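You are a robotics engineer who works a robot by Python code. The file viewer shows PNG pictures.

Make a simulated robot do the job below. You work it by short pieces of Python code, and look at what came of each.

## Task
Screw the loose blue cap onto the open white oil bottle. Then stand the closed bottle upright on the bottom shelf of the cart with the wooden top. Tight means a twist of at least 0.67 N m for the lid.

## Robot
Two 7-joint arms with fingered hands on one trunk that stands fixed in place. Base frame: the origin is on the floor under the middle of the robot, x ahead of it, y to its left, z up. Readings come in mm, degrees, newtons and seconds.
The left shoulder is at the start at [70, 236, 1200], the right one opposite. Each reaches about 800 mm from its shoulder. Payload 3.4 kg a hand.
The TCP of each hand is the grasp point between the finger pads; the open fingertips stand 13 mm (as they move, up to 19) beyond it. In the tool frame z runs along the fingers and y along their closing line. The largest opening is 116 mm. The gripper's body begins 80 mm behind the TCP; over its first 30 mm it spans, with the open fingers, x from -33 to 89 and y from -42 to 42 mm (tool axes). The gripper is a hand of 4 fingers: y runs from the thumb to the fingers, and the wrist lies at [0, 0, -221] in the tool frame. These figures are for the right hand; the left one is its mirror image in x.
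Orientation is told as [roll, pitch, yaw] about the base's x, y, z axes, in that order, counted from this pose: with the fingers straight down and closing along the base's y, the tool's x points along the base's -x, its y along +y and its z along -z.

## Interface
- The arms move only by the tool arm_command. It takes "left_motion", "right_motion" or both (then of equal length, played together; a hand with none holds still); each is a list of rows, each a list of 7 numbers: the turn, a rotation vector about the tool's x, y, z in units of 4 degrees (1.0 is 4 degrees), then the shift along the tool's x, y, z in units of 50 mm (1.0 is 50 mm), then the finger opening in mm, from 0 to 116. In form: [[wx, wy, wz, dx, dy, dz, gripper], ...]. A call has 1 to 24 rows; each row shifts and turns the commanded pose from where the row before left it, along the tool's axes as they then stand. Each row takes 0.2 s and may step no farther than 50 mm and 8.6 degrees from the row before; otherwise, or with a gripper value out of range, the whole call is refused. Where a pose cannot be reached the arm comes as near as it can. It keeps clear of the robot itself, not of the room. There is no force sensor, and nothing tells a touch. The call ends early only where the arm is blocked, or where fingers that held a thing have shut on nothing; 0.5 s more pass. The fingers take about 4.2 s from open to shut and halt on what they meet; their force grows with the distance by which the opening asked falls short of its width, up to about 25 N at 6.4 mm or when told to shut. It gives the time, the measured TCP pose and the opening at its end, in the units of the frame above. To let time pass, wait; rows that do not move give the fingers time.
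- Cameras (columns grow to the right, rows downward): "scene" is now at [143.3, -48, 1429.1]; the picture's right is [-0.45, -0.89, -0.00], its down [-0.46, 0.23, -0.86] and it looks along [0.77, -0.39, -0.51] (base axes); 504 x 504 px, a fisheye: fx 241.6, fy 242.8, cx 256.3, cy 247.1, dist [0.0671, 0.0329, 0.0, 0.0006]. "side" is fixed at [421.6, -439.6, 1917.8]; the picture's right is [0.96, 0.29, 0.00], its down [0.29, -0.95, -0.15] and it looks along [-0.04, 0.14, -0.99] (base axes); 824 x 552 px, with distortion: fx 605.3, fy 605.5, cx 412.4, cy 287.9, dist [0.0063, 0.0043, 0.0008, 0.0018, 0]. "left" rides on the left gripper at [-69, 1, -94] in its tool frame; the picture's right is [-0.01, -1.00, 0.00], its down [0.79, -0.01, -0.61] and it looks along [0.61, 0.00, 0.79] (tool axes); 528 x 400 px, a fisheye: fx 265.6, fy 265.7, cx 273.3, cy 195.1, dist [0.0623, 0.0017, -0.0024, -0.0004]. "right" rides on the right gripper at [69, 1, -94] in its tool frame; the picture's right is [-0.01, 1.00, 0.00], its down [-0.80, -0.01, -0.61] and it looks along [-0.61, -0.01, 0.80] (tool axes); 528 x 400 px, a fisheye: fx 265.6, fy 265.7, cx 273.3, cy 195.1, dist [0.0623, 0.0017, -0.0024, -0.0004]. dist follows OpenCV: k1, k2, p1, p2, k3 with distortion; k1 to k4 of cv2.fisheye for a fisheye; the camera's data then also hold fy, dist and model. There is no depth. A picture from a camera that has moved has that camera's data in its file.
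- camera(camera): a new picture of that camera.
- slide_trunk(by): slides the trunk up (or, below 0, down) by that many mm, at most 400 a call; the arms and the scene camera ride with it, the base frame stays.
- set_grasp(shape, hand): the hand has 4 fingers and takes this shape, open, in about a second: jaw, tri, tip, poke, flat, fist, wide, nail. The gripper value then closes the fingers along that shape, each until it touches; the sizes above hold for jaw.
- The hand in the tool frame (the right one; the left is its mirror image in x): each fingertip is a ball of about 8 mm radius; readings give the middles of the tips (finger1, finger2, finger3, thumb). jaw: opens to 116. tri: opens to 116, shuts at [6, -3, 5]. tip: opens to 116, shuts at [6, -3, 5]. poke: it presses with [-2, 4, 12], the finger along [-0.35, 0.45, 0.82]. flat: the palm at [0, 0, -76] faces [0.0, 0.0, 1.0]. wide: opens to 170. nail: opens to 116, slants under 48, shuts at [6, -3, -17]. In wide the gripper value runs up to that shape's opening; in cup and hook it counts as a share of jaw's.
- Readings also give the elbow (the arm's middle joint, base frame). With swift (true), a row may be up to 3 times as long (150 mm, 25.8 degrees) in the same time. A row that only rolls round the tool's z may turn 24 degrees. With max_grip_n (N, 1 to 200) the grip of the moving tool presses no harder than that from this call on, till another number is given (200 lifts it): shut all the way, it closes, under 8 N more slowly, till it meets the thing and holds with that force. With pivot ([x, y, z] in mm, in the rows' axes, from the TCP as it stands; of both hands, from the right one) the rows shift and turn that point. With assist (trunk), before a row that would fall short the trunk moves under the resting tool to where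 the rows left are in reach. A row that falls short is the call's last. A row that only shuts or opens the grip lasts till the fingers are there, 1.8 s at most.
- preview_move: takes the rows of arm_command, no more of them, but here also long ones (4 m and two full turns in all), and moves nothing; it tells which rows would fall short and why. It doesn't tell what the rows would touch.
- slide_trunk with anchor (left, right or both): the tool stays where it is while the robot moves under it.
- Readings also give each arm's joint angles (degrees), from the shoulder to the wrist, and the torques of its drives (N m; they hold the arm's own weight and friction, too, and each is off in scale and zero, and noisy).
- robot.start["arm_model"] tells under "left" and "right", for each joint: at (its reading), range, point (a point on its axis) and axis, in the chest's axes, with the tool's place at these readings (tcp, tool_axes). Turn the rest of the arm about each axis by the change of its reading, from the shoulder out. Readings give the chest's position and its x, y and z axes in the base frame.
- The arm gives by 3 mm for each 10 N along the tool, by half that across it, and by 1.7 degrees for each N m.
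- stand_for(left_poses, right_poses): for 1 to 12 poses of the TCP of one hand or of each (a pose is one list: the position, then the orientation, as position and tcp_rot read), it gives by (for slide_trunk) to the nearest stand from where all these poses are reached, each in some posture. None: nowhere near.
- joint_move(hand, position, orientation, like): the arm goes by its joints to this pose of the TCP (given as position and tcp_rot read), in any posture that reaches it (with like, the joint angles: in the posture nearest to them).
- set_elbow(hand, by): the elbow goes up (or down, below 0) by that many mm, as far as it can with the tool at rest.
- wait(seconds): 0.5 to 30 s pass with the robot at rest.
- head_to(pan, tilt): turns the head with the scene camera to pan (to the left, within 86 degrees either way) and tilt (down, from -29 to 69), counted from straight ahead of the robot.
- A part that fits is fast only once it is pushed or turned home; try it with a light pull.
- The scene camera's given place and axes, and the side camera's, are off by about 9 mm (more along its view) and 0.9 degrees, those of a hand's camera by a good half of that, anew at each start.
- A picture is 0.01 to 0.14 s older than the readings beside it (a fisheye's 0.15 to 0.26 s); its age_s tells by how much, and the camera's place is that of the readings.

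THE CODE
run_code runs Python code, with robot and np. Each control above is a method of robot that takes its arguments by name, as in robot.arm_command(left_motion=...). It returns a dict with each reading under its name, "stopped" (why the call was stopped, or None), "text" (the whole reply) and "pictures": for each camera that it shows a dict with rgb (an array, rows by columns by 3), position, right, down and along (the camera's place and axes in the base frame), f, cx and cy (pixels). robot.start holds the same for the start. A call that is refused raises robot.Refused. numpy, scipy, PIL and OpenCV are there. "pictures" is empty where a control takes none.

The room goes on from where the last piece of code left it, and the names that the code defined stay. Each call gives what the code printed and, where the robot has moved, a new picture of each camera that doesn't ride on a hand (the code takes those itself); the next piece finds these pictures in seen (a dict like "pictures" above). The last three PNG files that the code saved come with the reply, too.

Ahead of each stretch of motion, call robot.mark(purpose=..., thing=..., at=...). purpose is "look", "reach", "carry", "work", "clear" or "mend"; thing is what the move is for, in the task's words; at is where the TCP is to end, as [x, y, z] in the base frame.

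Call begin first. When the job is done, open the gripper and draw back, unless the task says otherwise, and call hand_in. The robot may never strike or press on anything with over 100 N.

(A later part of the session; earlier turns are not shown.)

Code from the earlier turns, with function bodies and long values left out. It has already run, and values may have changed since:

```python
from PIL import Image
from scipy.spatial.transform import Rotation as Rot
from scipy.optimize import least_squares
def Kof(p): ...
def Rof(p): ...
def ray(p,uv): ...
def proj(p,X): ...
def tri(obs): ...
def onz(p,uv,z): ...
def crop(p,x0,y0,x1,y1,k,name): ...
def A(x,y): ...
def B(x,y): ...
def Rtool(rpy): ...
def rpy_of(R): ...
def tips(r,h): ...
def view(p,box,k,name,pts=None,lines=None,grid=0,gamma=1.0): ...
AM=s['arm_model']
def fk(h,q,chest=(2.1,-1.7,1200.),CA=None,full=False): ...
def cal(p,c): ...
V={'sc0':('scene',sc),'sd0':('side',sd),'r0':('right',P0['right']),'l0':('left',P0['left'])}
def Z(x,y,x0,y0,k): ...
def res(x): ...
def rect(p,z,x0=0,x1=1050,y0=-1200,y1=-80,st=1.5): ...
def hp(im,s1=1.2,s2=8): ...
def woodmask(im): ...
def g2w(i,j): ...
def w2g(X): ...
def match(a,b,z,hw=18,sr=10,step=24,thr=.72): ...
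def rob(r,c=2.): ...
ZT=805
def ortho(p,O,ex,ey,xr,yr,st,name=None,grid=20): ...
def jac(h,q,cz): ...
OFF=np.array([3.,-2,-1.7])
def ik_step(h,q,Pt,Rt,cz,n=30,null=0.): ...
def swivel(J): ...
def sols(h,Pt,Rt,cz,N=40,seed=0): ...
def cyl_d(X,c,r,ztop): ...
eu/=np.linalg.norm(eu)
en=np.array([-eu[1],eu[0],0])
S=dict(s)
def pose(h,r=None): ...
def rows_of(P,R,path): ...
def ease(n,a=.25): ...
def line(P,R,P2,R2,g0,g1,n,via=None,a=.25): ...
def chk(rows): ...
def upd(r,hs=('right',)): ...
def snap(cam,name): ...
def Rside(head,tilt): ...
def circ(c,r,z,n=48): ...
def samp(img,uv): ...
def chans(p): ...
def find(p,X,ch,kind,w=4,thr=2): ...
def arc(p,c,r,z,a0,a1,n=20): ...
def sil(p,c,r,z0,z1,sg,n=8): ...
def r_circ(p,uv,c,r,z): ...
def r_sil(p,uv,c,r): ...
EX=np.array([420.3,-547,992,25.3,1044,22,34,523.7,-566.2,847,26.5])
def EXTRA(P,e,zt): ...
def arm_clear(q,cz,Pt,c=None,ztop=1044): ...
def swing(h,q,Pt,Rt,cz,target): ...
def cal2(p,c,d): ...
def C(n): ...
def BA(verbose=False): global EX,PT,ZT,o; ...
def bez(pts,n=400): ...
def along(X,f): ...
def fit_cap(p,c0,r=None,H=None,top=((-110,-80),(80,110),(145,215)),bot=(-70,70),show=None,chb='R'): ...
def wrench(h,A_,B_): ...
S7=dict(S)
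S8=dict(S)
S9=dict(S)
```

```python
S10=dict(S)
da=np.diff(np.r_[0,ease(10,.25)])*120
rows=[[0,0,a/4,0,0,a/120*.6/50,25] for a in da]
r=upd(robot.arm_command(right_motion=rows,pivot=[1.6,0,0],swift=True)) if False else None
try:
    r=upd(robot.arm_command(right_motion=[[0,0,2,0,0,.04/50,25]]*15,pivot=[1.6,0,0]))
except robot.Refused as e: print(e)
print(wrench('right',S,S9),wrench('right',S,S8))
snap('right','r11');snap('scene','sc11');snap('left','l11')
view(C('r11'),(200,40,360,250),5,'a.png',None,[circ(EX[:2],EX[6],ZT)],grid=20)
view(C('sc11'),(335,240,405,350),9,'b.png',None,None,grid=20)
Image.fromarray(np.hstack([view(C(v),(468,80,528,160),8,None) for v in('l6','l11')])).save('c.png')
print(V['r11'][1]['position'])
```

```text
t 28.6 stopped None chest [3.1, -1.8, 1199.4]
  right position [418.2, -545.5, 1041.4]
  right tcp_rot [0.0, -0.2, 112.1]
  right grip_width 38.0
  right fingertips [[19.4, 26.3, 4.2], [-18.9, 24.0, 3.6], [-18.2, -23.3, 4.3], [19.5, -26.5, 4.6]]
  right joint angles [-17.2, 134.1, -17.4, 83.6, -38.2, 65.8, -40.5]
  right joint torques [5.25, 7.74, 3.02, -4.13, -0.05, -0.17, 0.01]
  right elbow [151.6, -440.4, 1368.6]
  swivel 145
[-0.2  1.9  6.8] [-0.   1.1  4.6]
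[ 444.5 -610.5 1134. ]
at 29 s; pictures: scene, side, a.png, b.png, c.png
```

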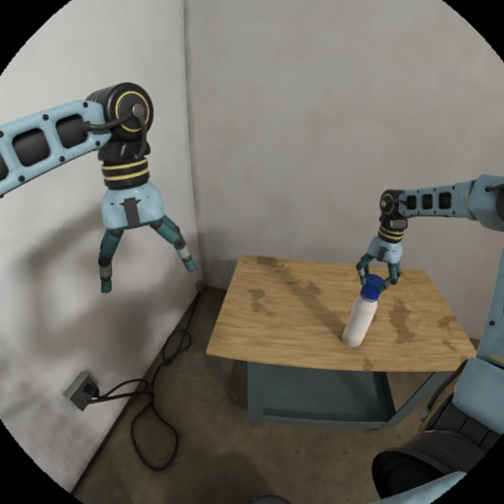

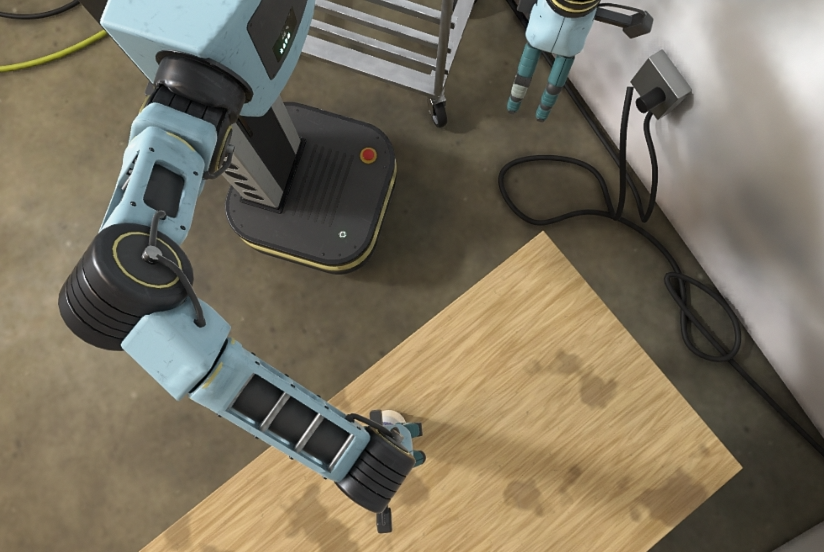

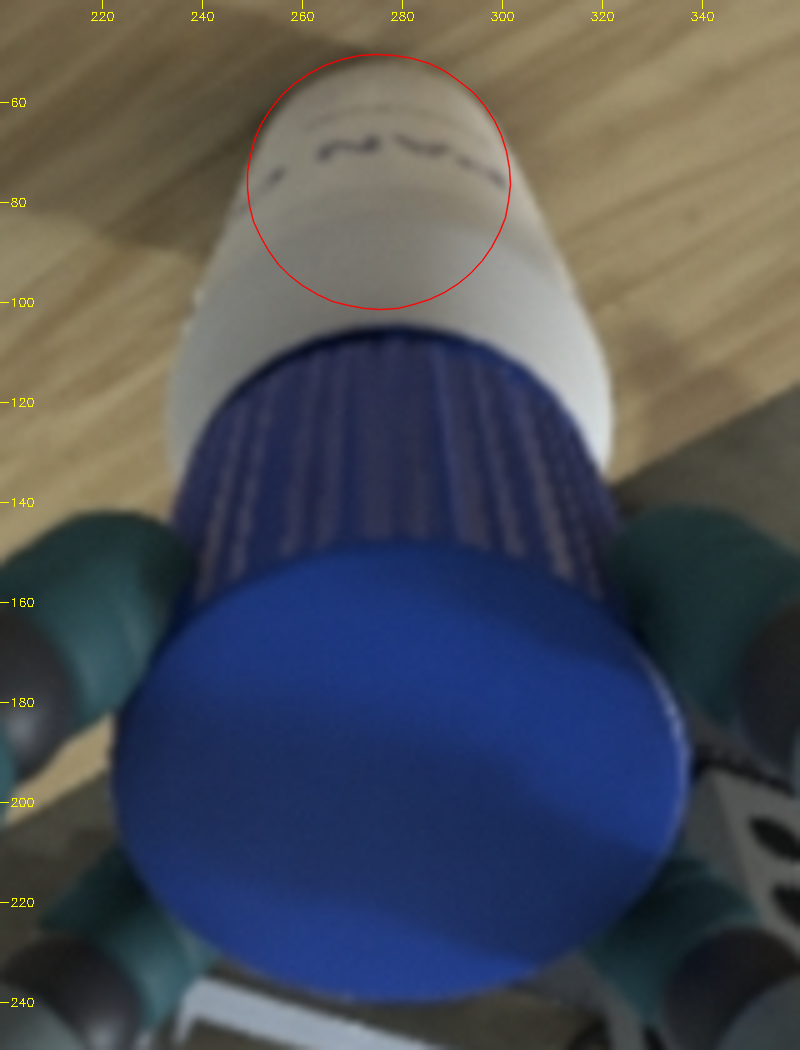

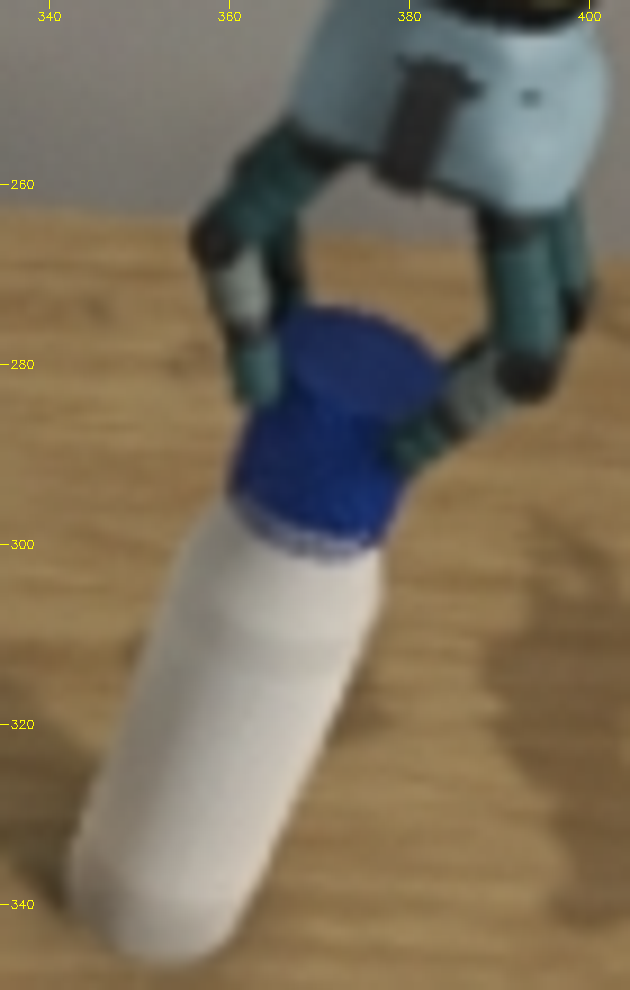

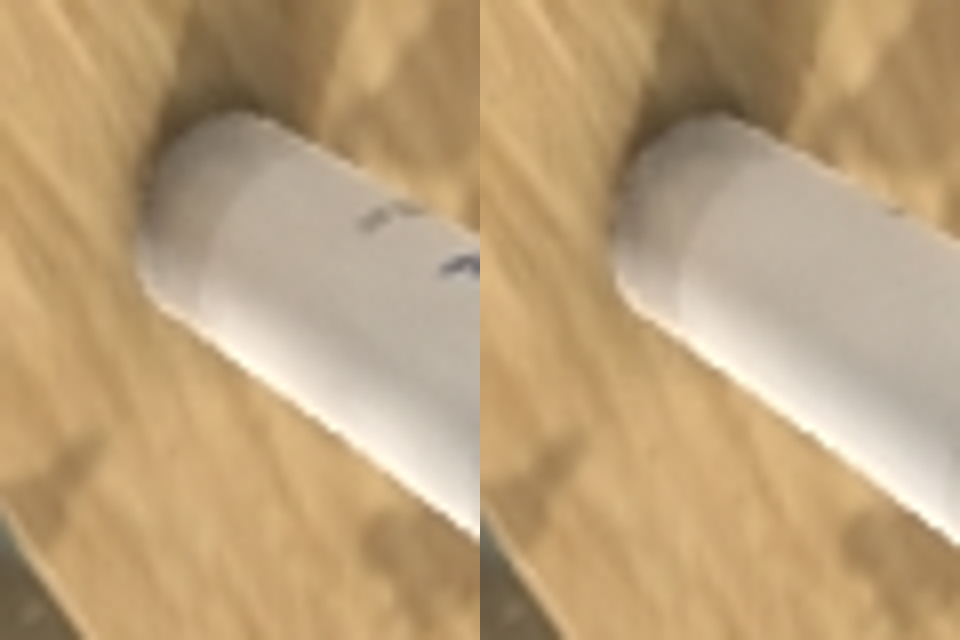

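```python
def sim(h,q,path,cz,every=3,pr=True):
    worst=0;q=np.array(q,float);mx=0
    for i,(X,RR,g) in enumerate(path):
        q0=q;q,e=ik_step(h,q,X,RR,cz);worst=max(worst,e);mx=max(mx,abs(q-q0).max())
        if pr and(i%every==every-1 or i==len(path)-1):
            J=jac(h,q,cz)[2];print('  ',i,q.round(),'sw',round(swivel(J)),'elb',J[3].round(),'e',round(e,1))
    print('   worst',round(worst,1),'max dq',round(mx,1),q.round())
    return q
Bc=np.array([420.0,-547.5])
def around(phi,tilt,n=24,zg=921):
    P,R=pose('right');h0=S['right_tcp_rot'][2]-180
    Rf=Rside(phi,tilt);d=np.array([np.cos(np.radians(phi)),np.sin(np.radians(phi)),0])
    pre=np.r_[Bc,zg]-Rf[:,2]*60
    Xs=along(bez([P,P+[0,0,45],P-d*75+[0,0,10],pre]),ease(n,.25))
    f=ease(n,.2)
    return [(X,Rside(h0+(phi-h0)*a,90+(tilt-90)*b),min(104,62+5.4*(i+1))) for i,(X,a,b) in enumerate(zip(Xs,np.r_[ease(n-4,.2),np.ones(4)],np.r_[0,0,ease(n-2,.25)]))]
def carry(P,h0,P2,h1,tilt,n,ctrl=(),g=40):
    f=ease(n,.3);Xs=along(bez([P,*ctrl,P2]),f);return [(X,Rside(h0+(h1-h0)*a,tilt),g) for X,a in zip(Xs,f)]
for phi in(-35,-10,15,35):
    print('phi',phi);pa=around(phi,18)
    q=sim('right',S['right_joint angles'],pa,1200,6)
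    rows=rows_of(*pose('right'),pa);chk(rows);print(robot.preview_move(right_motion=rows)['text'].split('\n')[0])
    G=np.r_[Bc,921]
    q=sim('right',q,carry(pa[-1][0],phi,G,phi,18,5),1200,6)
    q=sim('right',q,carry(G,phi,[400,-170,900],40,18,14,[G+[0,0,50]]),1200,7)
    q=sim('right',q,carry(np.array([400,-170,500.]),40,[500,-520,280],-20,18,14,[[500,-520,450]]),800,7)
```

```text
phi -35
   5 [ -7. 138. -22.  95. -44.  60. -42.] sw 145 elb [ 120. -426. 1392.] e 0.0
   11 [  5. 146. -36. 130. -97.  30.  -3.] sw 150 elb [  72. -403. 1419.] e 0.0
   17 [ 128.  146. -134.  141. -163.   58.  -44.] sw 62 elb [ -87. -406. 1051.] e 16.3
   23 [ 133.  146. -131.  129. -163.   41.  -49.] sw 60 elb [ -75. -407. 1040.] e 103.0
   worst 103.0 max dq 64.4 [ 133.  146. -131.  129. -163.   41.  -49.]
24 rows; max turn 4.812792815906182 max step 9.23375763879773
right hand would fall short: row 18, 19, 20, 21, 22 (row 18: joint 5 at its end (1 is at the shoulder); short by 8.0 mm and 4.0 degrees; another posture of the arm reaches the last pose; with assist the robot looks for a place from which the rows are in reach)
   4 [ 142.  146. -137.  116. -163.   33.  -56.] sw 55 elb [ -46. -405. 1016.] e 89.1
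   worst 102.0 max dq 3.9 [ 142.  146. -137.  116. -163.   33.  -56.]
   6 [ 113.  146. -146.  140. -163.   10.  -61.] sw 76 elb [-121. -402. 1092.] e 33.4
   13 [  89.   80. -146.  131.  -78.  -32. -133.] sw 116 elb [ 131. -503. 1176.] e 0.0
   worst 82.8 max dq 85.2 [  89.   80. -146.  131.  -78.  -32. -133.]
   6 [  86.   84. -146.  108.  -75.  -44. -115.] sw 133 elb [ 113. -506.  773.] e 0.0
   13 [  47.   43. -136.   50.  -37.  -58.  -92.] sw 162 elb [ 213. -407.  640.] e 0.0
   worst 0.1 max dq 11.5 [  47.   43. -136.   50.  -37.  -58.  -92.]
phi -10
   5 [ -5. 136. -23.  95. -45.  61. -49.] sw 143 elb [ 114. -432. 1387.] e 0.0
   11 [ 11. 146. -47. 127. -83.  17. -38.] sw 149 elb [  49. -406. 1415.] e 0.0
   17 [  74.  132. -107.  129. -163.    9.  -22.] sw 111 elb [ -89. -458. 1236.] e 0.0
   23 [ 107.  142. -133.  121. -163.   -2.  -47.] sw 91 elb [-119. -420. 1122.] e 0.0
   worst 0.0 max dq 24.8 [ 107.  142. -133.  121. -163.   -2.  -47.]
24 rows; max turn 5.65914294561141 max step 9.240584806456567
every row is in reach
   4 [ 121.  134. -141.  112. -163.    3.  -48.] sw 84 elb [ -72. -444. 1089.] e 0.0
   worst 0.0 max dq 4.0 [ 121.  134. -141.  112. -163.    3.  -48.]
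   6 [ 110.  129. -146.  130. -163.   -2.  -55.] sw 91 elb [ -73. -457. 1122.] e 0.0
   13 [  89.   80. -146.  131.  -78.  -32. -133.] sw 116 elb [ 131. -503. 1176.] e 0.0
   worst 0.1 max dq 63.1 [  89.   80. -146.  131.  -78.  -32. -133.]
   6 [  86.   84. -146.  108.  -75.  -44. -115.] sw 133 elb [ 113. -506.  773.] e 0.0
   13 [  47.   43. -136.   50.  -37.  -58.  -92.] sw 162 elb [ 213. -407.  640.] e 0.0
   worst 0.1 max dq 11.5 [  47.   43. -136.   50.  -37.  -58.  -92.]
phi 15
   5 [ -4. 134. -23.  93. -47.  62. -56.] sw 140 elb [ 110. -439. 1381.] e 0.0
   11 [ 28. 135. -57. 119. -65.  26. -82.] sw 133 elb [   2. -446. 1363.] e 0.1
   17 [  94.  129. -112.  105.  -41.   35. -162.] sw 98 elb [ -81. -465. 1178.] e 0.0
   23 [ 133.  144. -127.   95.  -53.   52. -171.] sw 68 elb [ -70. -417. 1048.] e 0.1
   worst 0.1 max dq 15.9 [ 133.  144. -127.   95.  -53.   52. -171.]
24 rows; max turn 6.765300227797041 max step 9.25279117946028
every row is in reach
   4 [ 140.  138. -137.   92.  -55.   45. -170.] sw 66 elb [ -36. -432. 1039.] e 0.1
   worst 0.1 max dq 2.9 [ 140.  138. -137.   92.  -55.   45. -170.]
   6 [ 129.  143. -145.  121.  -65.   33. -163.] sw 70 elb [ -77. -415. 1052.] e 0.0
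   13 [  89.   80. -146.  131.  -78.  -32. -133.] sw 116 elb [ 131. -503. 1176.] e 0.1
   worst 62.9 max dq 38.4 [  89.   80. -146.  131.  -78.  -32. -133.]
   6 [  86.   84. -146.  108.  -75.  -44. -115.] sw 133 elb [ 113. -506.  773.] e 0.0
   13 [  47.   43. -136.   50.  -37.  -58.  -92.] sw 162 elb [ 213. -407.  640.] e 0.0
   worst 0.1 max dq 11.5 [  47.   43. -136.   50.  -37.  -58.  -92.]
phi 35
   5 [ -4. 133. -22.  92. -48.  63. -61.] sw 139 elb [ 109. -444. 1375.] e 0.0
   11 [  38.  127.  -61.  110.  -56.   35. -108.] sw 123 elb [  -9. -468. 1324.] e 0.0
   17 [ 125.  122. -122.   81.  -50.   68. -171.] sw 79 elb [ -23. -481. 1118.] e 0.0
   23 [ 169.  143. -120.   73.  -79.   95. -171.] sw 30 elb [  45. -421.  998.] e 21.4
   worst 21.4 max dq 28.4 [ 169.  143. -120.   73.  -79.   95. -171.]
24 rows; max turn 7.763886353631303 max step 9.264892870354172
right hand would fall short: row 22 (row 22: joint 1, 7 at its end (1 is at the shoulder); short by 6.0 mm and 2.0 degrees; another posture of the arm reaches the last pose; with assist the robot looks for a place from which the rows are in reach)
   4 [ 169.  143. -131.   76.  -77.   85. -171.] sw 35 elb [  49. -417.  994.] e 19.7
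   worst 21.0 max dq 2.9 [ 169.  143. -131.   76.  -77.   85. -171.]
   6 [ 140.  146. -144.  114.  -67.   52. -165.] sw 60 elb [ -52. -403. 1019.] e 0.0
   13 [  89.   80. -146.  131.  -78.  -32. -133.] sw 116 elb [ 131. -503. 1176.] e 0.0
   worst 63.2 max dq 38.9 [  89.   80. -146.  131.  -78.  -32. -133.]
   6 [  86.   84. -146.  108.  -75.  -44. -115.] sw 133 elb [ 113. -506.  773.] e 0.0
   13 [  47.   43. -136.   50.  -37.  -58.  -92.] sw 162 elb [ 213. -407.  640.] e 0.0
   worst 0.1 max dq 11.5 [  47.   43. -136.   50.  -37.  -58.  -92.]
at 29 s; pictures: scene, side
```

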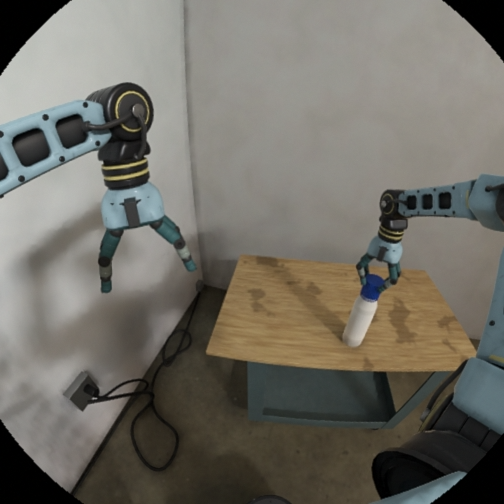

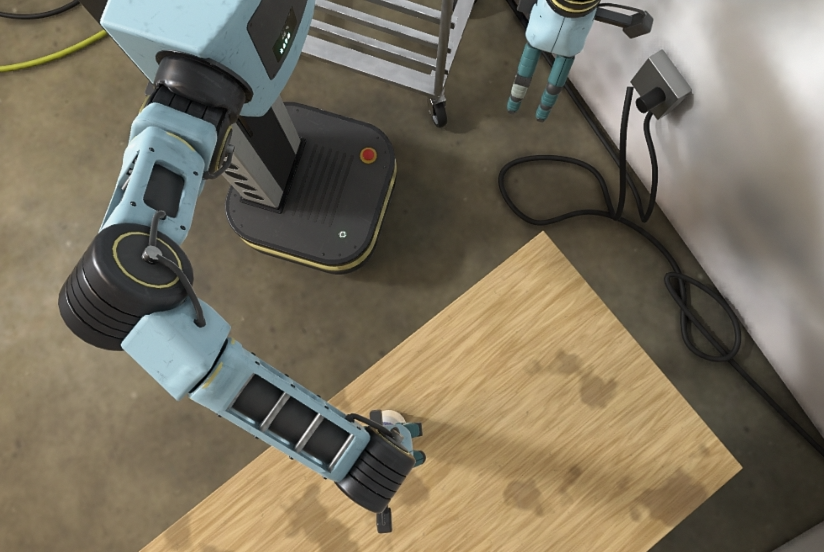

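```python
def hand_spheres(g,mirror=1):
    sp=[]
    for sx in(-19,19):
        for sy in(-1,1):
            a,b,c=np.array([sx,sy*33,-78]),np.array([sx,sy*60,-38]),np.array([sx,sy*(g/2+8),5])
            for t in np.linspace(0,1,4): sp+=[(*(a+(b-a)*t),12),(*(b+(c-b)*t),12-4*t)]
    for x in(-15,15):
        for y in(-25,0,25):
            for z in(-95,-112): sp.append((x,y,z,22))
    sp+=[(0,0,z,35) for z in(-140,-170,-200)]+[(0,0,-221,45),(76,0,-110,20),(50,0,-115,15),(-46,0,-100,14),(-46,0,-116,14)]
    sp=np.array(sp,float);sp[:,0]*=mirror;return sp
def clear_bottle(P,R,g,c=None):
    c=Bc if c is None else c
    sp=hand_spheres(g);X=P+sp[:,:3]@R.T;d=np.hypot(X[:,0]-c[0],X[:,1]-c[1])
    d1=np.hypot(np.maximum(d-26.5,0),np.maximum(X[:,2]-1048,0));d2=np.hypot(np.maximum(d-33.6,0),np.maximum(X[:,2]-975,0))
    return (np.minimum(d1,d2)-sp[:,3]).min(),(X[:,2]-sp[:,3]).min()-796
P,R=pose('right')
for st,hs,ts in[([385,-530,1105],-55,72)]:
  Rs=Rside(hs,ts);q0=sim('right',S['right_joint angles'],line(P,R,st,Rs,0,0,8),1200,pr=False)
  for phi in(-20,-5,10):
    Rf=Rside(phi,18);G=np.r_[Bc,921];pre=G-Rf[:,2]*95
    q1,e=ik_step('right',[-40,40,20,115,100,35,40],pre,Rf,1200,100);q1=swing('right',q1,pre,Rf,1200,60)
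    print('phi',phi,q1.round(),e,jac('right',q1,1200)[2][3].round())
    for t in np.linspace(0,1,9):
        X,RR=fk('right',q0+(q1-q0)*t);X=X+OFF;print('     ',X.round(),RR[:,2].round(2),np.round(clear_bottle(X,RR,100)))
    q=sim('right',q1,carry(pre,phi,G,phi,18,5),1200,6)
    q=sim('right',q,carry(G,phi,[400,-170,900],40,18,14,[G+[0,0,50]]),1200,4)
    q=sim('right',q,carry(np.array([400,-170,500.]),40,[520,-490,280],-10,18,14,[[520,-490,450]]),800,4)
```

```text
worst 0.0 max dq 4.6 [  8. 146. -28. 110. -53.  54. -38.]
phi -20 [-65.  26.  39. 130. 163.  13. -23.] 28.631969537622844 [-136. -373. 1079.]
      [ 385. -530. 1105.] [ 0.18 -0.25 -0.95] [ 52. 290.]
      [ 421. -363. 1032.] [ 0.21  0.38 -0.9 ] [ 62. 199.]
      [ 443. -241. 1047.] [ 0.28  0.81 -0.52] [111. 206.]
      [ 475. -202. 1095.] [ 0.47  0.88 -0.06] [100. 210.]
      [ 509. -242. 1118.] [0.72 0.65 0.23] [106. 221.]
      [ 522. -322. 1092.] [0.92 0.3  0.24] [109. 197.]
      [ 497. -403. 1030.] [ 1.   -0.01  0.07] [ 64. 158.]
      [ 435. -466.  967.] [ 0.97 -0.21 -0.14] [ -9. 117.]
      [ 351. -512.  928.] [ 0.89 -0.33 -0.3 ] [ 40. 104.]
   4 [-56.  44.  34. 117. 163.  17. -14.] sw 79 elb [ -71. -436. 1076.] e 0.0
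   worst 23.2 max dq 5.3 [-56.  44.  34. 117. 163.  17. -14.]
   3 [-65.  45.  38. 126. 163.  12. -14.] sw 85 elb [ -85. -442. 1103.] e 1.4
   7 [-65.  49.  26. 133. 162.   2. -26.] sw 85 elb [ -74. -450. 1104.] e 0.0
   11 [-45.  61.  -1. 132. 159.   1. -29.] sw 81 elb [  -4. -475. 1085.] e 0.0
   13 [-39.  63.  -7. 131. 159.   1. -29.] sw 80 elb [  11. -477. 1082.] e 0.0
   worst 5.1 max dq 7.7 [-39.  63.  -7. 131. 159.   1. -29.]
   3 [-44.  57.   3. 124. 160.  -3. -28.] sw 81 elb [ -12. -467.  675.] e 0.0
   7 [-29.  46.   4.  97. 161.  -7. -28.] sw 73 elb [   2. -434.  622.] e 0.0
   11 [ -3.  23.   9.  55. 156. -19. -45.] sw 41 elb [  87. -348.  550.] e 0.0
   13 [  2.  20.  13.  46. 155. -23. -51.] sw 33 elb [ 108. -333.  546.] e 0.0
   worst 0.0 max dq 11.7 [  2.  20.  13.  46. 155. -23. -51.]
phi -5 [-65.  32.  45. 112. -29.  17. 171.] 44.91084552540648 [-123. -397. 1088.]
      [ 385. -530. 1105.] [ 0.18 -0.25 -0.95] [ 52. 290.]
      [ 428. -443. 1028.] [ 0.22  0.05 -0.98] [ 49. 206.]
      [ 449. -360.  981.] [ 0.25  0.35 -0.9 ] [ 35. 155.]
      [ 462. -299.  963.] [ 0.32  0.58 -0.75] [ 81. 133.]
      [ 473. -276.  961.] [ 0.45  0.7  -0.55] [ 60. 107.]
      [ 480. -297.  960.] [ 0.62  0.68 -0.38] [55. 99.]
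      [ 471. -358.  950.] [ 0.81  0.53 -0.27] [47. 87.]
      [ 429. -447.  929.] [ 0.94  0.26 -0.25] [-12.  81.]
      [ 343. -547.  909.] [ 0.95 -0.08 -0.29] [42. 84.]
   4 [-62.  48.  40. 109. -20.   5. 171.] sw 88 elb [ -67. -453. 1101.] e 0.0
   worst 40.5 max dq 4.9 [-62.  48.  40. 109. -20.   5. 171.]
   3 [-65.  49.  40. 116. -23.   6. 171.] sw 89 elb [ -72. -453. 1110.] e 13.3
   7 [-65.  51.  29. 130. -33.   5. 171.] sw 87 elb [ -65. -458. 1109.] e 2.1
   11 [-45.  62.  -1. 132. -37.  -1. 167.] sw 82 elb [  -1. -477. 1088.] e 0.0
   13 [-39.  63.  -8. 131. -37.  -2. 167.] sw 80 elb [  13. -478. 1083.] e 0.0
   worst 14.5 max dq 8.5 [-39.  63.  -8. 131. -37.  -2. 167.]
   3 [-44.  56.   4. 124. -36.   3. 168.] sw 80 elb [ -14. -464.  672.] e 0.0
   7 [-29.  44.   6.  97. -35.   8. 166.] sw 70 elb [  -1. -427.  615.] e 0.0
   11 [ -2.  19.  16.  55. -40.  21. 144.] sw 33 elb [  89. -334.  544.] e 0.0
   13 [  3.  16.  21.  46. -39.  25. 136.] sw 24 elb [ 112. -321.  542.] e 0.0
   worst 0.1 max dq 11.7 [  3.  16.  21.  46. -39.  25. 136.]
phi 10 [-65.  40.  51.  97. -28.  41. 171.] 27.1861643220404 [ -99. -429. 1102.]
      [ 385. -530. 1105.] [ 0.18 -0.25 -0.95] [ 52. 290.]
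      [ 428. -453. 1040.] [ 0.2   0.02 -0.98] [ 41. 219.]
      [ 450. -382.  998.] [ 0.21  0.29 -0.93] [ 25. 174.]
      [ 464. -333.  977.] [ 0.25  0.53 -0.81] [ 72. 148.]
      [ 473. -315.  970.] [ 0.35  0.68 -0.64] [ 42. 118.]
      [ 476. -336.  965.] [ 0.5   0.72 -0.48] [  9. 106.]
      [ 462. -393.  954.] [ 0.68  0.64 -0.35] [-0. 92.]
      [ 419. -477.  938.] [ 0.85  0.45 -0.29] [-12.  89.]
      [ 336. -571.  925.] [ 0.94  0.17 -0.3 ] [ 50. 102.]
   4 [-59.  53.  41.  96. -22.  27. 171.] sw 90 elb [ -48. -466. 1106.] e 0.0
   worst 24.1 max dq 4.3 [-59.  53.  41.  96. -22.  27. 171.]
   3 [-65.  52.  43. 108. -23.  24. 171.] sw 91 elb [ -59. -464. 1117.] e 9.2
   7 [-65.  53.  31. 126. -32.  14. 171.] sw 89 elb [ -58. -463. 1113.] e 0.8
   11 [-45.  62.  -1. 131. -36.   0. 167.] sw 82 elb [   0. -477. 1088.] e 0.0
   13 [-39.  63.  -8. 131. -36.  -2. 166.] sw 80 elb [  13. -478. 1083.] e 0.0
   worst 11.0 max dq 9.1 [-39.  63.  -8. 131. -36.  -2. 166.]
   3 [-44.  56.   4. 124. -36.   3. 167.] sw 80 elb [ -14. -464.  672.] e 0.0
   7 [-29.  44.   6.  97. -35.   8. 166.] sw 70 elb [  -0. -427.  615.] e 0.0
   11 [ -2.  20.  15.  55. -39.  21. 144.] sw 33 elb [  89. -334.  544.] e 0.0
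   13 [  3.  16.  20.  46. -39.  25. 136.] sw 24 elb [ 112. -321.  542.] e 0.0
   worst 0.1 max dq 11.7 [  3.  16.  20.  46. -39.  25. 136.]
at 29 s; pictures: none, as the robot has not moved
```

```python
def ik_sw(h,Pt,Rt,cz,sw,q0):
    def f(q):
        P_,R_,J,AX=fk(h,q,(2.1,-1.7,cz),full=True)
        return np.r_[Pt-OFF-P_,np.degrees(Rot.from_matrix(Rt@R_.T).as_rotvec())*3,((swivel(J)-sw+180)%360-180)*2]
    oo=least_squares(f,np.array(q0,float),method='lm');q=(oo.x+180)%360-180
    return q,np.linalg.norm(oo.fun)
def flip(q): q=q.copy();q[4]+=180;q[5]*=-1;q[6]+=180;return (q+180)%360-180
G=np.r_[Bc,921]
for cz in(1200,1100):
    for nm,X,phi in[('G',G,-35),('G',G,-10),('G',G,15),('pre',G-Rside(-35,18)[:,2]*60,-35),('pre',G-Rside(-10,18)[:,2]*60,-10),('pre',G-Rside(15,18)[:,2]*60,15),('T',np.array([400,-170,880]),30),('T',np.array([400,-170,880]),50),('T',np.array([400,-170,880]),70),('Sh',np.array([520,-490,680]),-35),('Sh',np.array([520,-490,680]),0)]:
        out=[]
        for sw in(20,45,70):
            q,e=ik_sw('right',X,Rside(phi,18),cz,sw,[-20,30,10,110,120,40,0])
            if q[5]<0:q=flip(q)
            out.append(str(q.round().astype(int).tolist())+('!' if e>1 else ''))
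        print(cz,nm,phi,*out)
```

```text
1200 G -35 [-22, 3, 37, 122, -173, 33, -81] [-35, 22, 29, 122, 169, 34, -43] [-47, 42, 26, 122, 157, 40, -10]
1200 G -10 [-16, 6, 53, 112, -114, 49, -139] [-33, 20, 44, 112, -107, 31, -128] [-49, 36, 39, 112, -107, 12, -112]
1200 G 15 [-9, 19, 58, 92, -95, 75, -161] [-25, 30, 49, 92, -76, 58, -162] [-42, 44, 42, 92, -51, 43, -172]
1200 pre -35 [-31, -6, 39, 134, -169, 34, -86] [-45, 14, 32, 134, 169, 34, -46] [-58, 34, 30, 134, 154, 41, -11]
1200 pre -10 [-20, -2, 62, 121, -110, 58, -142] [-39, 10, 53, 121, -101, 38, -135] [-57, 25, 48, 121, -91, 17, -130]
1200 pre 15 [-12, 18, 68, 95, -92, 83, -161] [-31, 27, 59, 95, -74, 66, -163] [-49, 38, 53, 95, -51, 51, -172]
1200 T 30 [-42, 9, 5, 131, -115, 32, -150] [-42, 33, -3, 131, -131, 13, -119] [-37, 56, -16, 131, 132, 13, -8]
1200 T 50 [-29, 6, 15, 123, -100, 63, -164] [-34, 29, 6, 123, -88, 42, -162] [-34, 52, -4, 123, -66, 22, -171]
1200 T 70 [-15, 11, 17, 110, -94, 84, -170] [-19, 32, 5, 110, -78, 65, -171] [-18, 54, -9, 110, -57, 47, 180]
1200 Sh -35 [3, 12, 8, 52, 68, 22, 43] [4, 23, -14, 52, 94, 33, 39] [10, 33, -39, 52, 114, 43, 44]
1200 Sh 0 [9, 19, 27, 35, -58, 40, 144] [7, 26, 5, 35, -27, 35, 135] [8, 34, -20, 35, 7, 34, 123]
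1100 G -35 [-17, 10, 42, 134, -168, 54, -81] [-33, 28, 40, 134, -173, 50, -53] [-53, 46, 44, 134, 180, 49, -24]
1100 G -10 [-14, 13, 57, 123, -121, 61, -121] [-34, 26, 54, 123, -115, 42, -108] [-56, 39, 56, 123, -116, 23, -92]
1100 G 15 [-8, 26, 62, 103, -95, 80, -144] [-29, 36, 57, 103, -78, 61, -145] [-52, 47, 58, 103, -56, 44, -154]
1100 pre -35 [-24, 2, 45, 147, -165, 57, -83] [-42, 19, 45, 147, -171, 52, -55] [-62, 36, 50, 147, -180, 50, -26]
1100 pre -10 [-18, 7, 67, 131, -114, 68, -123] [-40, 17, 64, 131, -106, 47, -114] [-63, 28, 64, 131, -101, 26, -106]
1100 pre 15 [-12, 25, 71, 104, -90, 87, -144] [-34, 33, 68, 104, -73, 68, -147] [-58, 41, 68, 104, -52, 52, -157]
1100 T 30 [-40, 11, 9, 149, -130, 45, -125] [-44, 35, 7, 149, -143, 28, -97] [-48, 60, 7, 149, 177, 21, -43]
1100 T 50 [-26, 9, 19, 138, -104, 70, -144] [-33, 32, 16, 138, -95, 48, -139] [-43, 56, 16, 138, -83, 26, -140]
1100 T 70 [-11, 15, 20, 124, -91, 88, -151] [-18, 37, 13, 124, -77, 67, -153] [156, 120, -173, 124, -59, 48, -162]
1100 Sh -35 [-8, 12, 12, 85, 125, 23, -16] [-9, 29, -6, 85, 127, 36, 3] [-3, 46, -27, 85, 135, 48, 19]
1100 Sh 0 [-5, 13, 33, 75, -91, 35, -174] [-12, 28, 16, 75, -65, 20, -180] [-14, 44, -2, 75, -2, 12, 136]
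at 29 s; pictures: none, as the robot has not moved
```

```python
P,R=pose('right');best=[]
for st,hs,ts in[([418,-545,1105],-68,90),([385,-530,1105],-55,75),([360,-500,1100],-50,80),([340,-520,1095],-50,80),([340,-560,1095],-50,80),([320,-530,1080],-45,85)]:
  Rs=Rside(hs,ts);q0=sim('right',S['right_joint angles'],line(P,R,st,Rs,0,0,8),1200,pr=False)
  for phi in(-35,-25,-15):
   for back,tl in((85,18),(110,25)):
    for sw in(30,45):
     Rf=Rside(phi,tl);pre=G-Rf[:,2]*back
     q1,e=ik_sw('right',pre,Rf,1200,sw,[-35,10,40,130,20,-35,90])
     if q1[5]>0:q1=flip(q1)
     tr=[fk('right',q0+(q1-q0)*t) for t in np.linspace(0,1,21)]
     cl=np.array([clear_bottle(X+OFF,RR,100) for X,RR in tr]).min(0);Xs=np.array([X for X,_ in tr])
     best.append((cl[0].round(),cl[1].round(),np.linalg.norm(np.diff(Xs,axis=0),axis=1).sum().round(),st,phi,back,tl,sw,q1.round().tolist(),Xs[10].round().tolist()))
for b in sorted(best,key=lambda b:-b[0])[:25]: print(*b)
```

```text
worst 0.1 max dq 1.5 [-13. 138. -17.  80. -36.  75. -42.]
   worst 0.0 max dq 4.1 [  6. 146. -28. 107. -48.  56. -42.]
   worst 0.1 max dq 5.1 [ 11. 146. -29. 112. -46.  59. -47.]
   worst 0.1 max dq 5.7 [ 15. 146. -34. 113. -47.  59. -50.]
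   worst 0.1 max dq 5.5 [ 14. 142. -37. 105. -48.  60. -56.]
   worst 0.1 max dq 6.0 [ 17. 142. -38. 110. -47.  63. -59.]
18.0 144.0 1001.0 [360, -500, 1100] -15 110 25 30 [-30.0, -3.0, 63.0, 135.0, 63.0, -59.0, 56.0] [546.0, -287.0, 1255.0]
18.0 144.0 874.0 [320, -530, 1080] -35 110 25 45 [-50.0, 9.0, 38.0, 147.0, 5.0, -46.0, 122.0] [487.0, -179.0, 1079.0]
17.0 144.0 861.0 [340, -520, 1095] -35 110 25 45 [-50.0, 9.0, 38.0, 147.0, 5.0, -46.0, 122.0] [488.0, -179.0, 1087.0]
16.0 144.0 991.0 [340, -560, 1095] -15 110 25 30 [-30.0, -3.0, 63.0, 135.0, 63.0, -59.0, 56.0] [561.0, -306.0, 1225.0]
15.0 144.0 829.0 [360, -500, 1100] -35 110 25 45 [-50.0, 9.0, 38.0, 147.0, 5.0, -46.0, 122.0] [491.0, -185.0, 1093.0]
15.0 144.0 852.0 [340, -560, 1095] -35 110 25 45 [-50.0, 9.0, 38.0, 147.0, 5.0, -46.0, 122.0] [501.0, -201.0, 1064.0]
14.0 144.0 1020.0 [340, -520, 1095] -15 110 25 30 [-30.0, -3.0, 63.0, 135.0, 63.0, -59.0, 56.0] [547.0, -279.0, 1248.0]
13.0 144.0 956.0 [385, -530, 1105] -15 110 25 30 [-30.0, -3.0, 63.0, 135.0, 63.0, -59.0, 56.0] [561.0, -316.0, 1230.0]
12.0 144.0 800.0 [385, -530, 1105] -35 110 25 45 [-50.0, 9.0, 38.0, 147.0, 5.0, -46.0, 122.0] [504.0, -210.0, 1069.0]
12.0 144.0 1027.0 [320, -530, 1080] -15 110 25 30 [-30.0, -3.0, 63.0, 135.0, 63.0, -59.0, 56.0] [549.0, -280.0, 1239.0]
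7.0 124.0 765.0 [385, -530, 1105] -35 85 18 45 [-49.0, 9.0, 33.0, 139.0, -11.0, -33.0, 133.0] [500.0, -218.0, 1035.0]
6.0 124.0 792.0 [360, -500, 1100] -35 85 18 45 [-49.0, 9.0, 33.0, 139.0, -11.0, -33.0, 133.0] [488.0, -193.0, 1059.0]
6.0 124.0 828.0 [340, -520, 1095] -35 85 18 45 [-49.0, 9.0, 33.0, 139.0, -11.0, -33.0, 133.0] [485.0, -187.0, 1053.0]
6.0 124.0 822.0 [340, -560, 1095] -35 85 18 45 [-49.0, 9.0, 33.0, 139.0, -11.0, -33.0, 133.0] [495.0, -208.0, 1029.0]
6.0 124.0 843.0 [320, -530, 1080] -35 85 18 45 [-49.0, 9.0, 33.0, 139.0, -11.0, -33.0, 133.0] [483.0, -186.0, 1043.0]
4.0 124.0 972.0 [360, -500, 1100] -15 85 18 30 [-30.0, -4.0, 58.0, 128.0, 69.0, -47.0, 45.0] [550.0, -292.0, 1236.0]
4.0 124.0 991.0 [340, -520, 1095] -15 85 18 30 [-30.0, -4.0, 58.0, 128.0, 69.0, -47.0, 45.0] [550.0, -283.0, 1229.0]
4.0 144.0 931.0 [320, -530, 1080] -35 110 25 30 [-40.0, -2.0, 40.0, 147.0, 11.0, -47.0, 104.0] [501.0, -184.0, 1126.0]
3.0 144.0 916.0 [340, -520, 1095] -35 110 25 30 [-40.0, -2.0, 40.0, 147.0, 11.0, -47.0, 104.0] [501.0, -186.0, 1135.0]
3.0 124.0 905.0 [320, -530, 1080] -35 85 18 30 [-40.0, -3.0, 36.0, 139.0, 4.0, -32.0, 108.0] [496.0, -185.0, 1097.0]
2.0 144.0 905.0 [340, -560, 1095] -35 110 25 30 [-40.0, -2.0, 40.0, 147.0, 11.0, -47.0, 104.0] [515.0, -207.0, 1111.0]
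2.0 124.0 998.0 [320, -530, 1080] -15 85 18 30 [-30.0, -4.0, 58.0, 128.0, 69.0, -47.0, 45.0] [552.0, -284.0, 1220.0]
1.0 144.0 883.0 [385, -530, 1105] -15 110 25 45 [-43.0, 4.0, 59.0, 135.0, 66.0, -47.0, 63.0] [552.0, -284.0, 1171.0]
1.0 144.0 882.0 [360, -500, 1100] -35 110 25 30 [-40.0, -2.0, 40.0, 147.0, 11.0, -47.0, 104.0] [503.0, -194.0, 1140.0]
1.0 124.0 888.0 [340, -520, 1095] -35 85 18 30 [-40.0, -3.0, 36.0, 139.0, 4.0, -32.0, 108.0] [498.0, -188.0, 1106.0]
at 29 s; pictures: none, as the robot has not moved
```

```python
best=[];import io,contextlib
for st,hs,ts in[([418,-545,1105],-68,90),([418,-545,1105],-30,90),([385,-530,1105],-45,75),([360,-500,1100],-40,80),([340,-520,1095],-30,80),([340,-560,1095],-30,80),([320,-530,1080],-30,85)]:
  Rs=Rside(hs,ts)
  with contextlib.redirect_stdout(io.StringIO()): q0=sim('right',S['right_joint angles'],line(P,R,st,Rs,0,0,8),1200,pr=False)
  for phi in(-25,-15,-5):
   for back,tl in((85,18),(110,25),(150,40),(200,55)):
    for sw in(30,45,60):
     Rf=Rside(phi,tl);pre=G-Rf[:,2]*back
     q1,e=ik_sw('right',pre,Rf,1200,sw,[-35,20,40,130,-110,35,-120])
     if q1[5]<0:q1=flip(q1)
     lo,hi=np.array(AM['right']['range']).T
     if (q1<lo+4).any() or (q1>hi-4).any(): continue
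     tr=[fk('right',q0+(q1-q0)*t) for t in np.linspace(0,1,21)]
     cl=np.array([clear_bottle(X+OFF,RR,100) for X,RR in tr]).min(0);Xs=np.array([X for X,_ in tr])
     best.append((cl[0].round(),cl[1].round(),np.linalg.norm(np.diff(Xs,axis=0),axis=1).sum().round(),st,hs,phi,back,tl,sw,q1.round().tolist(),Xs[10].round().tolist()))
for b in sorted(best,key=lambda b:-b[0])[:40]: print(*b)
```

```text
35.0 229.0 424.0 [360, -500, 1100] -40 -25 200 55 45 [-32.0, 45.0, 73.0, 140.0, -115.0, 106.0, -66.0] [405.0, -319.0, 1059.0]
35.0 210.0 473.0 [360, -500, 1100] -40 -25 200 55 60 [-52.0, 48.0, 84.0, 140.0, -108.0, 93.0, -61.0] [403.0, -292.0, 1040.0]
33.0 233.0 459.0 [360, -500, 1100] -40 -15 200 55 45 [-36.0, 44.0, 79.0, 134.0, -107.0, 101.0, -81.0] [415.0, -314.0, 1068.0]
32.0 211.0 506.0 [360, -500, 1100] -40 -15 200 55 60 [-56.0, 46.0, 88.0, 134.0, -100.0, 89.0, -78.0] [414.0, -288.0, 1047.0]
32.0 198.0 489.0 [320, -530, 1080] -30 -25 200 55 60 [-52.0, 48.0, 84.0, 140.0, -108.0, 93.0, -61.0] [397.0, -304.0, 1027.0]
31.0 238.0 473.0 [360, -500, 1100] -40 -5 200 55 45 [-38.0, 45.0, 82.0, 126.0, -100.0, 100.0, -96.0] [426.0, -320.0, 1078.0]
31.0 216.0 446.0 [320, -530, 1080] -30 -25 200 55 45 [-32.0, 45.0, 73.0, 140.0, -115.0, 106.0, -66.0] [399.0, -329.0, 1045.0]
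28.0 198.0 522.0 [320, -530, 1080] -30 -15 200 55 60 [-56.0, 46.0, 88.0, 134.0, -100.0, 89.0, -78.0] [407.0, -299.0, 1034.0]
27.0 219.0 479.0 [320, -530, 1080] -30 -15 200 55 45 [-36.0, 44.0, 79.0, 134.0, -107.0, 101.0, -81.0] [409.0, -324.0, 1054.0]
26.0 228.0 442.0 [340, -520, 1095] -30 -25 200 55 45 [-32.0, 45.0, 73.0, 140.0, -115.0, 106.0, -66.0] [406.0, -322.0, 1057.0]
24.0 215.0 518.0 [360, -500, 1100] -40 -5 200 55 60 [-58.0, 46.0, 90.0, 126.0, -92.0, 87.0, -94.0] [425.0, -295.0, 1054.0]
24.0 209.0 487.0 [340, -520, 1095] -30 -25 200 55 60 [-52.0, 48.0, 84.0, 140.0, -108.0, 93.0, -61.0] [404.0, -297.0, 1039.0]
23.0 232.0 476.0 [340, -520, 1095] -30 -15 200 55 45 [-36.0, 44.0, 79.0, 134.0, -107.0, 101.0, -81.0] [416.0, -317.0, 1067.0]
22.0 224.0 491.0 [320, -530, 1080] -30 -5 200 55 45 [-38.0, 45.0, 82.0, 126.0, -100.0, 100.0, -96.0] [419.0, -331.0, 1063.0]
21.0 238.0 489.0 [340, -520, 1095] -30 -5 200 55 45 [-38.0, 45.0, 82.0, 126.0, -100.0, 100.0, -96.0] [426.0, -324.0, 1076.0]
20.0 211.0 520.0 [340, -520, 1095] -30 -15 200 55 60 [-56.0, 46.0, 88.0, 134.0, -100.0, 89.0, -78.0] [415.0, -292.0, 1046.0]
20.0 202.0 533.0 [320, -530, 1080] -30 -5 200 55 60 [-58.0, 46.0, 90.0, 126.0, -92.0, 87.0, -94.0] [418.0, -307.0, 1040.0]
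18.0 215.0 531.0 [340, -520, 1095] -30 -5 200 55 60 [-58.0, 46.0, 90.0, 126.0, -92.0, 87.0, -94.0] [425.0, -300.0, 1052.0]
13.0 230.0 485.0 [385, -530, 1105] -45 -5 200 55 45 [-38.0, 45.0, 82.0, 126.0, -100.0, 100.0, -96.0] [438.0, -332.0, 1071.0]
12.0 221.0 442.0 [385, -530, 1105] -45 -25 200 55 45 [-32.0, 45.0, 73.0, 140.0, -115.0, 106.0, -66.0] [417.0, -328.0, 1052.0]
11.0 193.0 360.0 [418, -545, 1105] -68 -25 200 55 45 [-32.0, 45.0, 73.0, 140.0, -115.0, 106.0, -66.0] [396.0, -382.0, 1021.0]
11.0 224.0 474.0 [385, -530, 1105] -45 -15 200 55 45 [-36.0, 44.0, 79.0, 134.0, -107.0, 101.0, -81.0] [427.0, -324.0, 1062.0]
8.0 201.0 492.0 [385, -530, 1105] -45 -25 200 55 60 [-52.0, 48.0, 84.0, 140.0, -108.0, 93.0, -61.0] [416.0, -301.0, 1033.0]
7.0 135.0 674.0 [340, -520, 1095] -30 -15 110 25 60 [-55.0, 12.0, 57.0, 135.0, -113.0, 35.0, -109.0] [454.0, -243.0, 985.0]
6.0 172.0 411.0 [418, -545, 1105] -68 -25 200 55 60 [-52.0, 48.0, 84.0, 140.0, -108.0, 93.0, -61.0] [400.0, -360.0, 1004.0]
6.0 202.0 522.0 [385, -530, 1105] -45 -15 200 55 60 [-56.0, 46.0, 88.0, 134.0, -100.0, 89.0, -78.0] [427.0, -299.0, 1040.0]
6.0 206.0 531.0 [385, -530, 1105] -45 -5 200 55 60 [-58.0, 46.0, 90.0, 126.0, -92.0, 87.0, -94.0] [438.0, -307.0, 1047.0]
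6.0 196.0 560.0 [360, -500, 1100] -40 -5 150 40 30 [-26.0, 19.0, 74.0, 131.0, -111.0, 89.0, -116.0] [447.0, -300.0, 1083.0]
5.0 143.0 700.0 [320, -530, 1080] -30 -15 110 25 45 [-43.0, 4.0, 59.0, 135.0, -114.0, 47.0, -117.0] [455.0, -245.0, 1002.0]
5.0 117.0 685.0 [320, -530, 1080] -30 -15 110 25 60 [-55.0, 12.0, 57.0, 135.0, -113.0, 35.0, -109.0] [445.0, -246.0, 968.0]
4.0 195.0 381.0 [418, -545, 1105] -68 -15 200 55 45 [-36.0, 44.0, 79.0, 134.0, -107.0, 101.0, -81.0] [407.0, -380.0, 1030.0]
4.0 135.0 640.0 [360, -500, 1100] -40 -15 110 25 60 [-55.0, 12.0, 57.0, 135.0, -113.0, 35.0, -109.0] [453.0, -247.0, 986.0]
4.0 144.0 688.0 [340, -520, 1095] -30 -15 110 25 45 [-43.0, 4.0, 59.0, 135.0, -114.0, 47.0, -117.0] [462.0, -243.0, 1019.0]
3.0 196.0 588.0 [340, -520, 1095] -30 -5 150 40 30 [-26.0, 19.0, 74.0, 131.0, -111.0, 89.0, -116.0] [449.0, -298.0, 1081.0]
3.0 200.0 498.0 [340, -560, 1095] -30 -25 200 55 60 [-52.0, 48.0, 84.0, 140.0, -108.0, 93.0, -61.0] [410.0, -316.0, 1029.0]
3.0 196.0 594.0 [320, -530, 1080] -30 -5 150 40 30 [-26.0, 19.0, 74.0, 131.0, -111.0, 89.0, -116.0] [443.0, -302.0, 1066.0]
2.0 219.0 454.0 [340, -560, 1095] -30 -25 200 55 45 [-32.0, 45.0, 73.0, 140.0, -115.0, 106.0, -66.0] [411.0, -340.0, 1047.0]
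1.0 172.0 430.0 [418, -545, 1105] -68 -15 200 55 60 [-56.0, 46.0, 88.0, 134.0, -100.0, 89.0, -78.0] [411.0, -359.0, 1009.0]
1.0 144.0 650.0 [360, -500, 1100] -40 -15 110 25 45 [-43.0, 4.0, 59.0, 135.0, -114.0, 47.0, -117.0] [461.0, -249.0, 1020.0]
1.0 201.0 527.0 [340, -560, 1095] -30 -15 200 55 60 [-56.0, 46.0, 88.0, 134.0, -100.0, 89.0, -78.0] [421.0, -313.0, 1036.0]
at 29 s; pictures: none, as the robot has not moved
```

```python
import time
lo,hi=np.array(AM['right']['range']).T
def sm(t): t=np.clip(t,0,1);return t*t*(3-2*t)
def around2(k,n=24):
    P,R=pose('right');h0=S['right_tcp_rot'][2]-180;phi=k['phi']
    Rf=Rside(phi,18);d=np.array([np.cos(np.radians(phi)),np.sin(np.radians(phi)),0])
    pre=G-Rf[:,2]*k['back'];f=ease(n,.2)
    Xs=along(bez([P,P+[0,0,12]-d*25,pre-d*8+[0,0,60],pre]),f)
    a=f**k['pa'];b=f**k['pb']
    return [(X,Rside(h0+(phi-h0)*ai+k['bulge']*np.sin(np.pi*fi),90-72*bi),104) for X,ai,bi,fi in zip(Xs,a,b,f)]
def seq(k):
    p1=around2(k);p2=carry(p1[-1][0],k['phi'],G,k['phi'],18,4)
    T_=np.array([k['tx'],k['ty'],k['tz']]);f=ease(18,.3)
    Xs=along(bez([G,G+[0,0,60],[T_[0]-10,T_[1]-60,max(k['tz'],960)+30],T_]),f)
    p3=[(X,Rside(k['phi']+(k['th']-k['phi'])*a**k['pc'],18),40) for X,a in zip(Xs,f)]
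    T2=T_-[0,0,k['drop']];Sh=en*720+eu*k['su']+[0,0,275]
    p4=carry(T2,k['th'],Sh+[0,0,115],k['sh'],18,14)+carry(Sh+[0,0,115],k['sh'],Sh,k['sh'],18,4)
    p5=carry(Sh,k['sh'],Sh-Rside(k['sh'],18)[:,2]*150+[0,0,30],k['sh'],18,5)
    return [(p1,1200),(p2,1200),(p3,1200),(p4,1200-k['drop']),(p5,1200-k['drop'])]
Q0={145:np.array(S['right_joint angles'])}
for sw in(125,110): Q0[sw]=swing('right',Q0[145],*pose('right'),1200,sw);print(sw,Q0[sw].round())
def ev(k):
    q=Q0[k['sw']];mg=99;mx=0;tot=0
    for path,cz in seq(k):
        for X,RR,g in path:
            q0=q;q,e=ik_step('right',q,X,RR,cz,8);mg=min(mg,(q-lo).min(),(hi-q).min());mx=max(mx,abs(q-q0).max());tot+=np.linalg.norm(q-q0)
            if e>2 or mg<1.5: return -1,mx,tot
    return mg,mx,tot
rg=np.random.default_rng(1);RES=[];t0=time.time();n=0
while time.time()-t0<50:
    k=dict(sw=int(rg.choice([145,145,125,110])),phi=rg.uniform(-75,20),back=45,pa=rg.uniform(.7,1.4),pb=rg.uniform(.8,1.3),bulge=rg.uniform(-12,12),tx=rg.uniform(370,440),ty=rg.uniform(-180,-110),tz=rg.uniform(830,970),th=rg.uniform(10,60),pc=rg.uniform(.7,1.4),drop=rg.choice([400,400,480]),su=rg.uniform(80,260),sh=rg.uniform(-40,5))
    n+=1;m=ev(k)
    if m[0]>0: RES.append((m,k))
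print(n,len(RES))
for m,k in sorted(RES,key=lambda a:-a[0][0])[:20]: print(np.round(m),{a:round(float(b),1) for a,b in k.items()})
```

```text
125 [-12. 121.  -7.  84. -57.  75. -31.]
110 [-11. 110.   3.  84. -69.  84. -27.]
3310 44
[ 16.  15. 558.] {'sw': 110.0, 'phi': 19.4, 'back': 45.0, 'pa': 1.3, 'pb': 1.1, 'bulge': 6.9, 'tx': 426.2, 'ty': -145.7, 'tz': 851.7, 'th': 46.3, 'pc': 0.8, 'drop': 480.0, 'su': 225.8, 'sh': -31.7}
[ 15.  18. 571.] {'sw': 125.0, 'phi': 19.6, 'back': 45.0, 'pa': 0.9, 'pb': 0.9, 'bulge': -1.0, 'tx': 402.1, 'ty': -156.4, 'tz': 845.7, 'th': 55.9, 'pc': 1.3, 'drop': 400.0, 'su': 190.7, 'sh': -30.3}
[ 15.  12. 524.] {'sw': 110.0, 'phi': 18.0, 'back': 45.0, 'pa': 1.3, 'pb': 0.9, 'bulge': 10.8, 'tx': 431.5, 'ty': -178.6, 'tz': 831.3, 'th': 54.4, 'pc': 0.9, 'drop': 480.0, 'su': 193.2, 'sh': -11.5}
[ 15.  12. 512.] {'sw': 125.0, 'phi': 16.4, 'back': 45.0, 'pa': 1.1, 'pb': 0.9, 'bulge': 7.9, 'tx': 425.6, 'ty': -131.0, 'tz': 833.9, 'th': 57.0, 'pc': 1.4, 'drop': 480.0, 'su': 114.2, 'sh': 0.9}
[ 14.  12. 518.] {'sw': 110.0, 'phi': 10.9, 'back': 45.0, 'pa': 1.0, 'pb': 1.2, 'bulge': 0.2, 'tx': 416.3, 'ty': -139.3, 'tz': 865.8, 'th': 60.0, 'pc': 1.0, 'drop': 480.0, 'su': 162.3, 'sh': -7.5}
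[ 13.  13. 585.] {'sw': 110.0, 'phi': 16.8, 'back': 45.0, 'pa': 1.3, 'pb': 1.0, 'bulge': 6.1, 'tx': 375.2, 'ty': -139.0, 'tz': 842.6, 'th': 56.3, 'pc': 0.9, 'drop': 480.0, 'su': 244.9, 'sh': -39.3}
[ 13.  18. 563.] {'sw': 110.0, 'phi': 15.3, 'back': 45.0, 'pa': 1.1, 'pb': 1.2, 'bulge': 4.0, 'tx': 425.2, 'ty': -154.4, 'tz': 847.1, 'th': 38.8, 'pc': 0.7, 'drop': 400.0, 'su': 91.5, 'sh': -15.9}
[ 13.  18. 627.] {'sw': 110.0, 'phi': 17.3, 'back': 45.0, 'pa': 1.1, 'pb': 0.9, 'bulge': 7.3, 'tx': 373.8, 'ty': -114.0, 'tz': 853.8, 'th': 59.3, 'pc': 0.9, 'drop': 400.0, 'su': 243.5, 'sh': -38.1}
[ 12.  18. 568.] {'sw': 125.0, 'phi': 18.2, 'back': 45.0, 'pa': 1.0, 'pb': 0.9, 'bulge': 5.2, 'tx': 432.4, 'ty': -132.5, 'tz': 909.5, 'th': 50.5, 'pc': 1.4, 'drop': 400.0, 'su': 90.6, 'sh': -19.1}
[ 12.  19. 612.] {'sw': 110.0, 'phi': 7.4, 'back': 45.0, 'pa': 1.0, 'pb': 1.2, 'bulge': 8.1, 'tx': 431.4, 'ty': -151.1, 'tz': 898.0, 'th': 56.3, 'pc': 0.8, 'drop': 400.0, 'su': 103.3, 'sh': -30.1}
[ 12.  14. 516.] {'sw': 125.0, 'phi': 9.3, 'back': 45.0, 'pa': 1.0, 'pb': 1.1, 'bulge': 7.7, 'tx': 439.7, 'ty': -140.5, 'tz': 885.8, 'th': 40.7, 'pc': 0.7, 'drop': 480.0, 'su': 243.2, 'sh': -31.5}
[ 11.  21. 602.] {'sw': 125.0, 'phi': 14.5, 'back': 45.0, 'pa': 0.8, 'pb': 0.9, 'bulge': -4.6, 'tx': 436.5, 'ty': -120.7, 'tz': 869.4, 'th': 58.2, 'pc': 1.1, 'drop': 400.0, 'su': 104.6, 'sh': -0.4}
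[ 11.  18. 607.] {'sw': 110.0, 'phi': 17.9, 'back': 45.0, 'pa': 1.1, 'pb': 0.9, 'bulge': 3.4, 'tx': 376.0, 'ty': -111.5, 'tz': 853.7, 'th': 55.3, 'pc': 0.9, 'drop': 400.0, 'su': 149.6, 'sh': -34.6}
[ 10.  12. 518.] {'sw': 110.0, 'phi': 9.1, 'back': 45.0, 'pa': 0.9, 'pb': 1.0, 'bulge': 3.8, 'tx': 409.0, 'ty': -125.3, 'tz': 922.6, 'th': 58.6, 'pc': 1.3, 'drop': 480.0, 'su': 129.8, 'sh': -11.8}
[ 10.  13. 487.] {'sw': 145.0, 'phi': -0.3, 'back': 45.0, 'pa': 0.9, 'pb': 1.3, 'bulge': 11.5, 'tx': 424.6, 'ty': -138.9, 'tz': 864.9, 'th': 41.5, 'pc': 0.8, 'drop': 480.0, 'su': 97.8, 'sh': -34.1}
[  9.  13. 493.] {'sw': 145.0, 'phi': 15.2, 'back': 45.0, 'pa': 1.2, 'pb': 1.3, 'bulge': 6.9, 'tx': 428.2, 'ty': -178.3, 'tz': 889.5, 'th': 34.3, 'pc': 1.3, 'drop': 480.0, 'su': 136.5, 'sh': -27.2}
[  8.  13. 521.] {'sw': 125.0, 'phi': 16.7, 'back': 45.0, 'pa': 1.0, 'pb': 0.9, 'bulge': 5.0, 'tx': 410.3, 'ty': -171.3, 'tz': 952.0, 'th': 46.3, 'pc': 1.0, 'drop': 480.0, 'su': 131.2, 'sh': -17.0}
[  8.  18. 530.] {'sw': 110.0, 'phi': 7.5, 'back': 45.0, 'pa': 0.7, 'pb': 1.1, 'bulge': 1.5, 'tx': 373.2, 'ty': -174.4, 'tz': 874.4, 'th': 43.8, 'pc': 1.0, 'drop': 400.0, 'su': 125.8, 'sh': -19.9}
[  8.  20. 626.] {'sw': 145.0, 'phi': 14.2, 'back': 45.0, 'pa': 1.2, 'pb': 1.1, 'bulge': 8.4, 'tx': 429.9, 'ty': -131.0, 'tz': 912.6, 'th': 55.5, 'pc': 1.1, 'drop': 400.0, 'su': 84.0, 'sh': -3.2}
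[  6.  13. 535.] {'sw': 110.0, 'phi': 5.8, 'back': 45.0, 'pa': 0.9, 'pb': 1.2, 'bulge': 6.4, 'tx': 385.4, 'ty': -120.2, 'tz': 832.5, 'th': 50.2, 'pc': 1.4, 'drop': 480.0, 'su': 234.7, 'sh': -36.6}
at 29 s; pictures: none, as the robot has not moved
```

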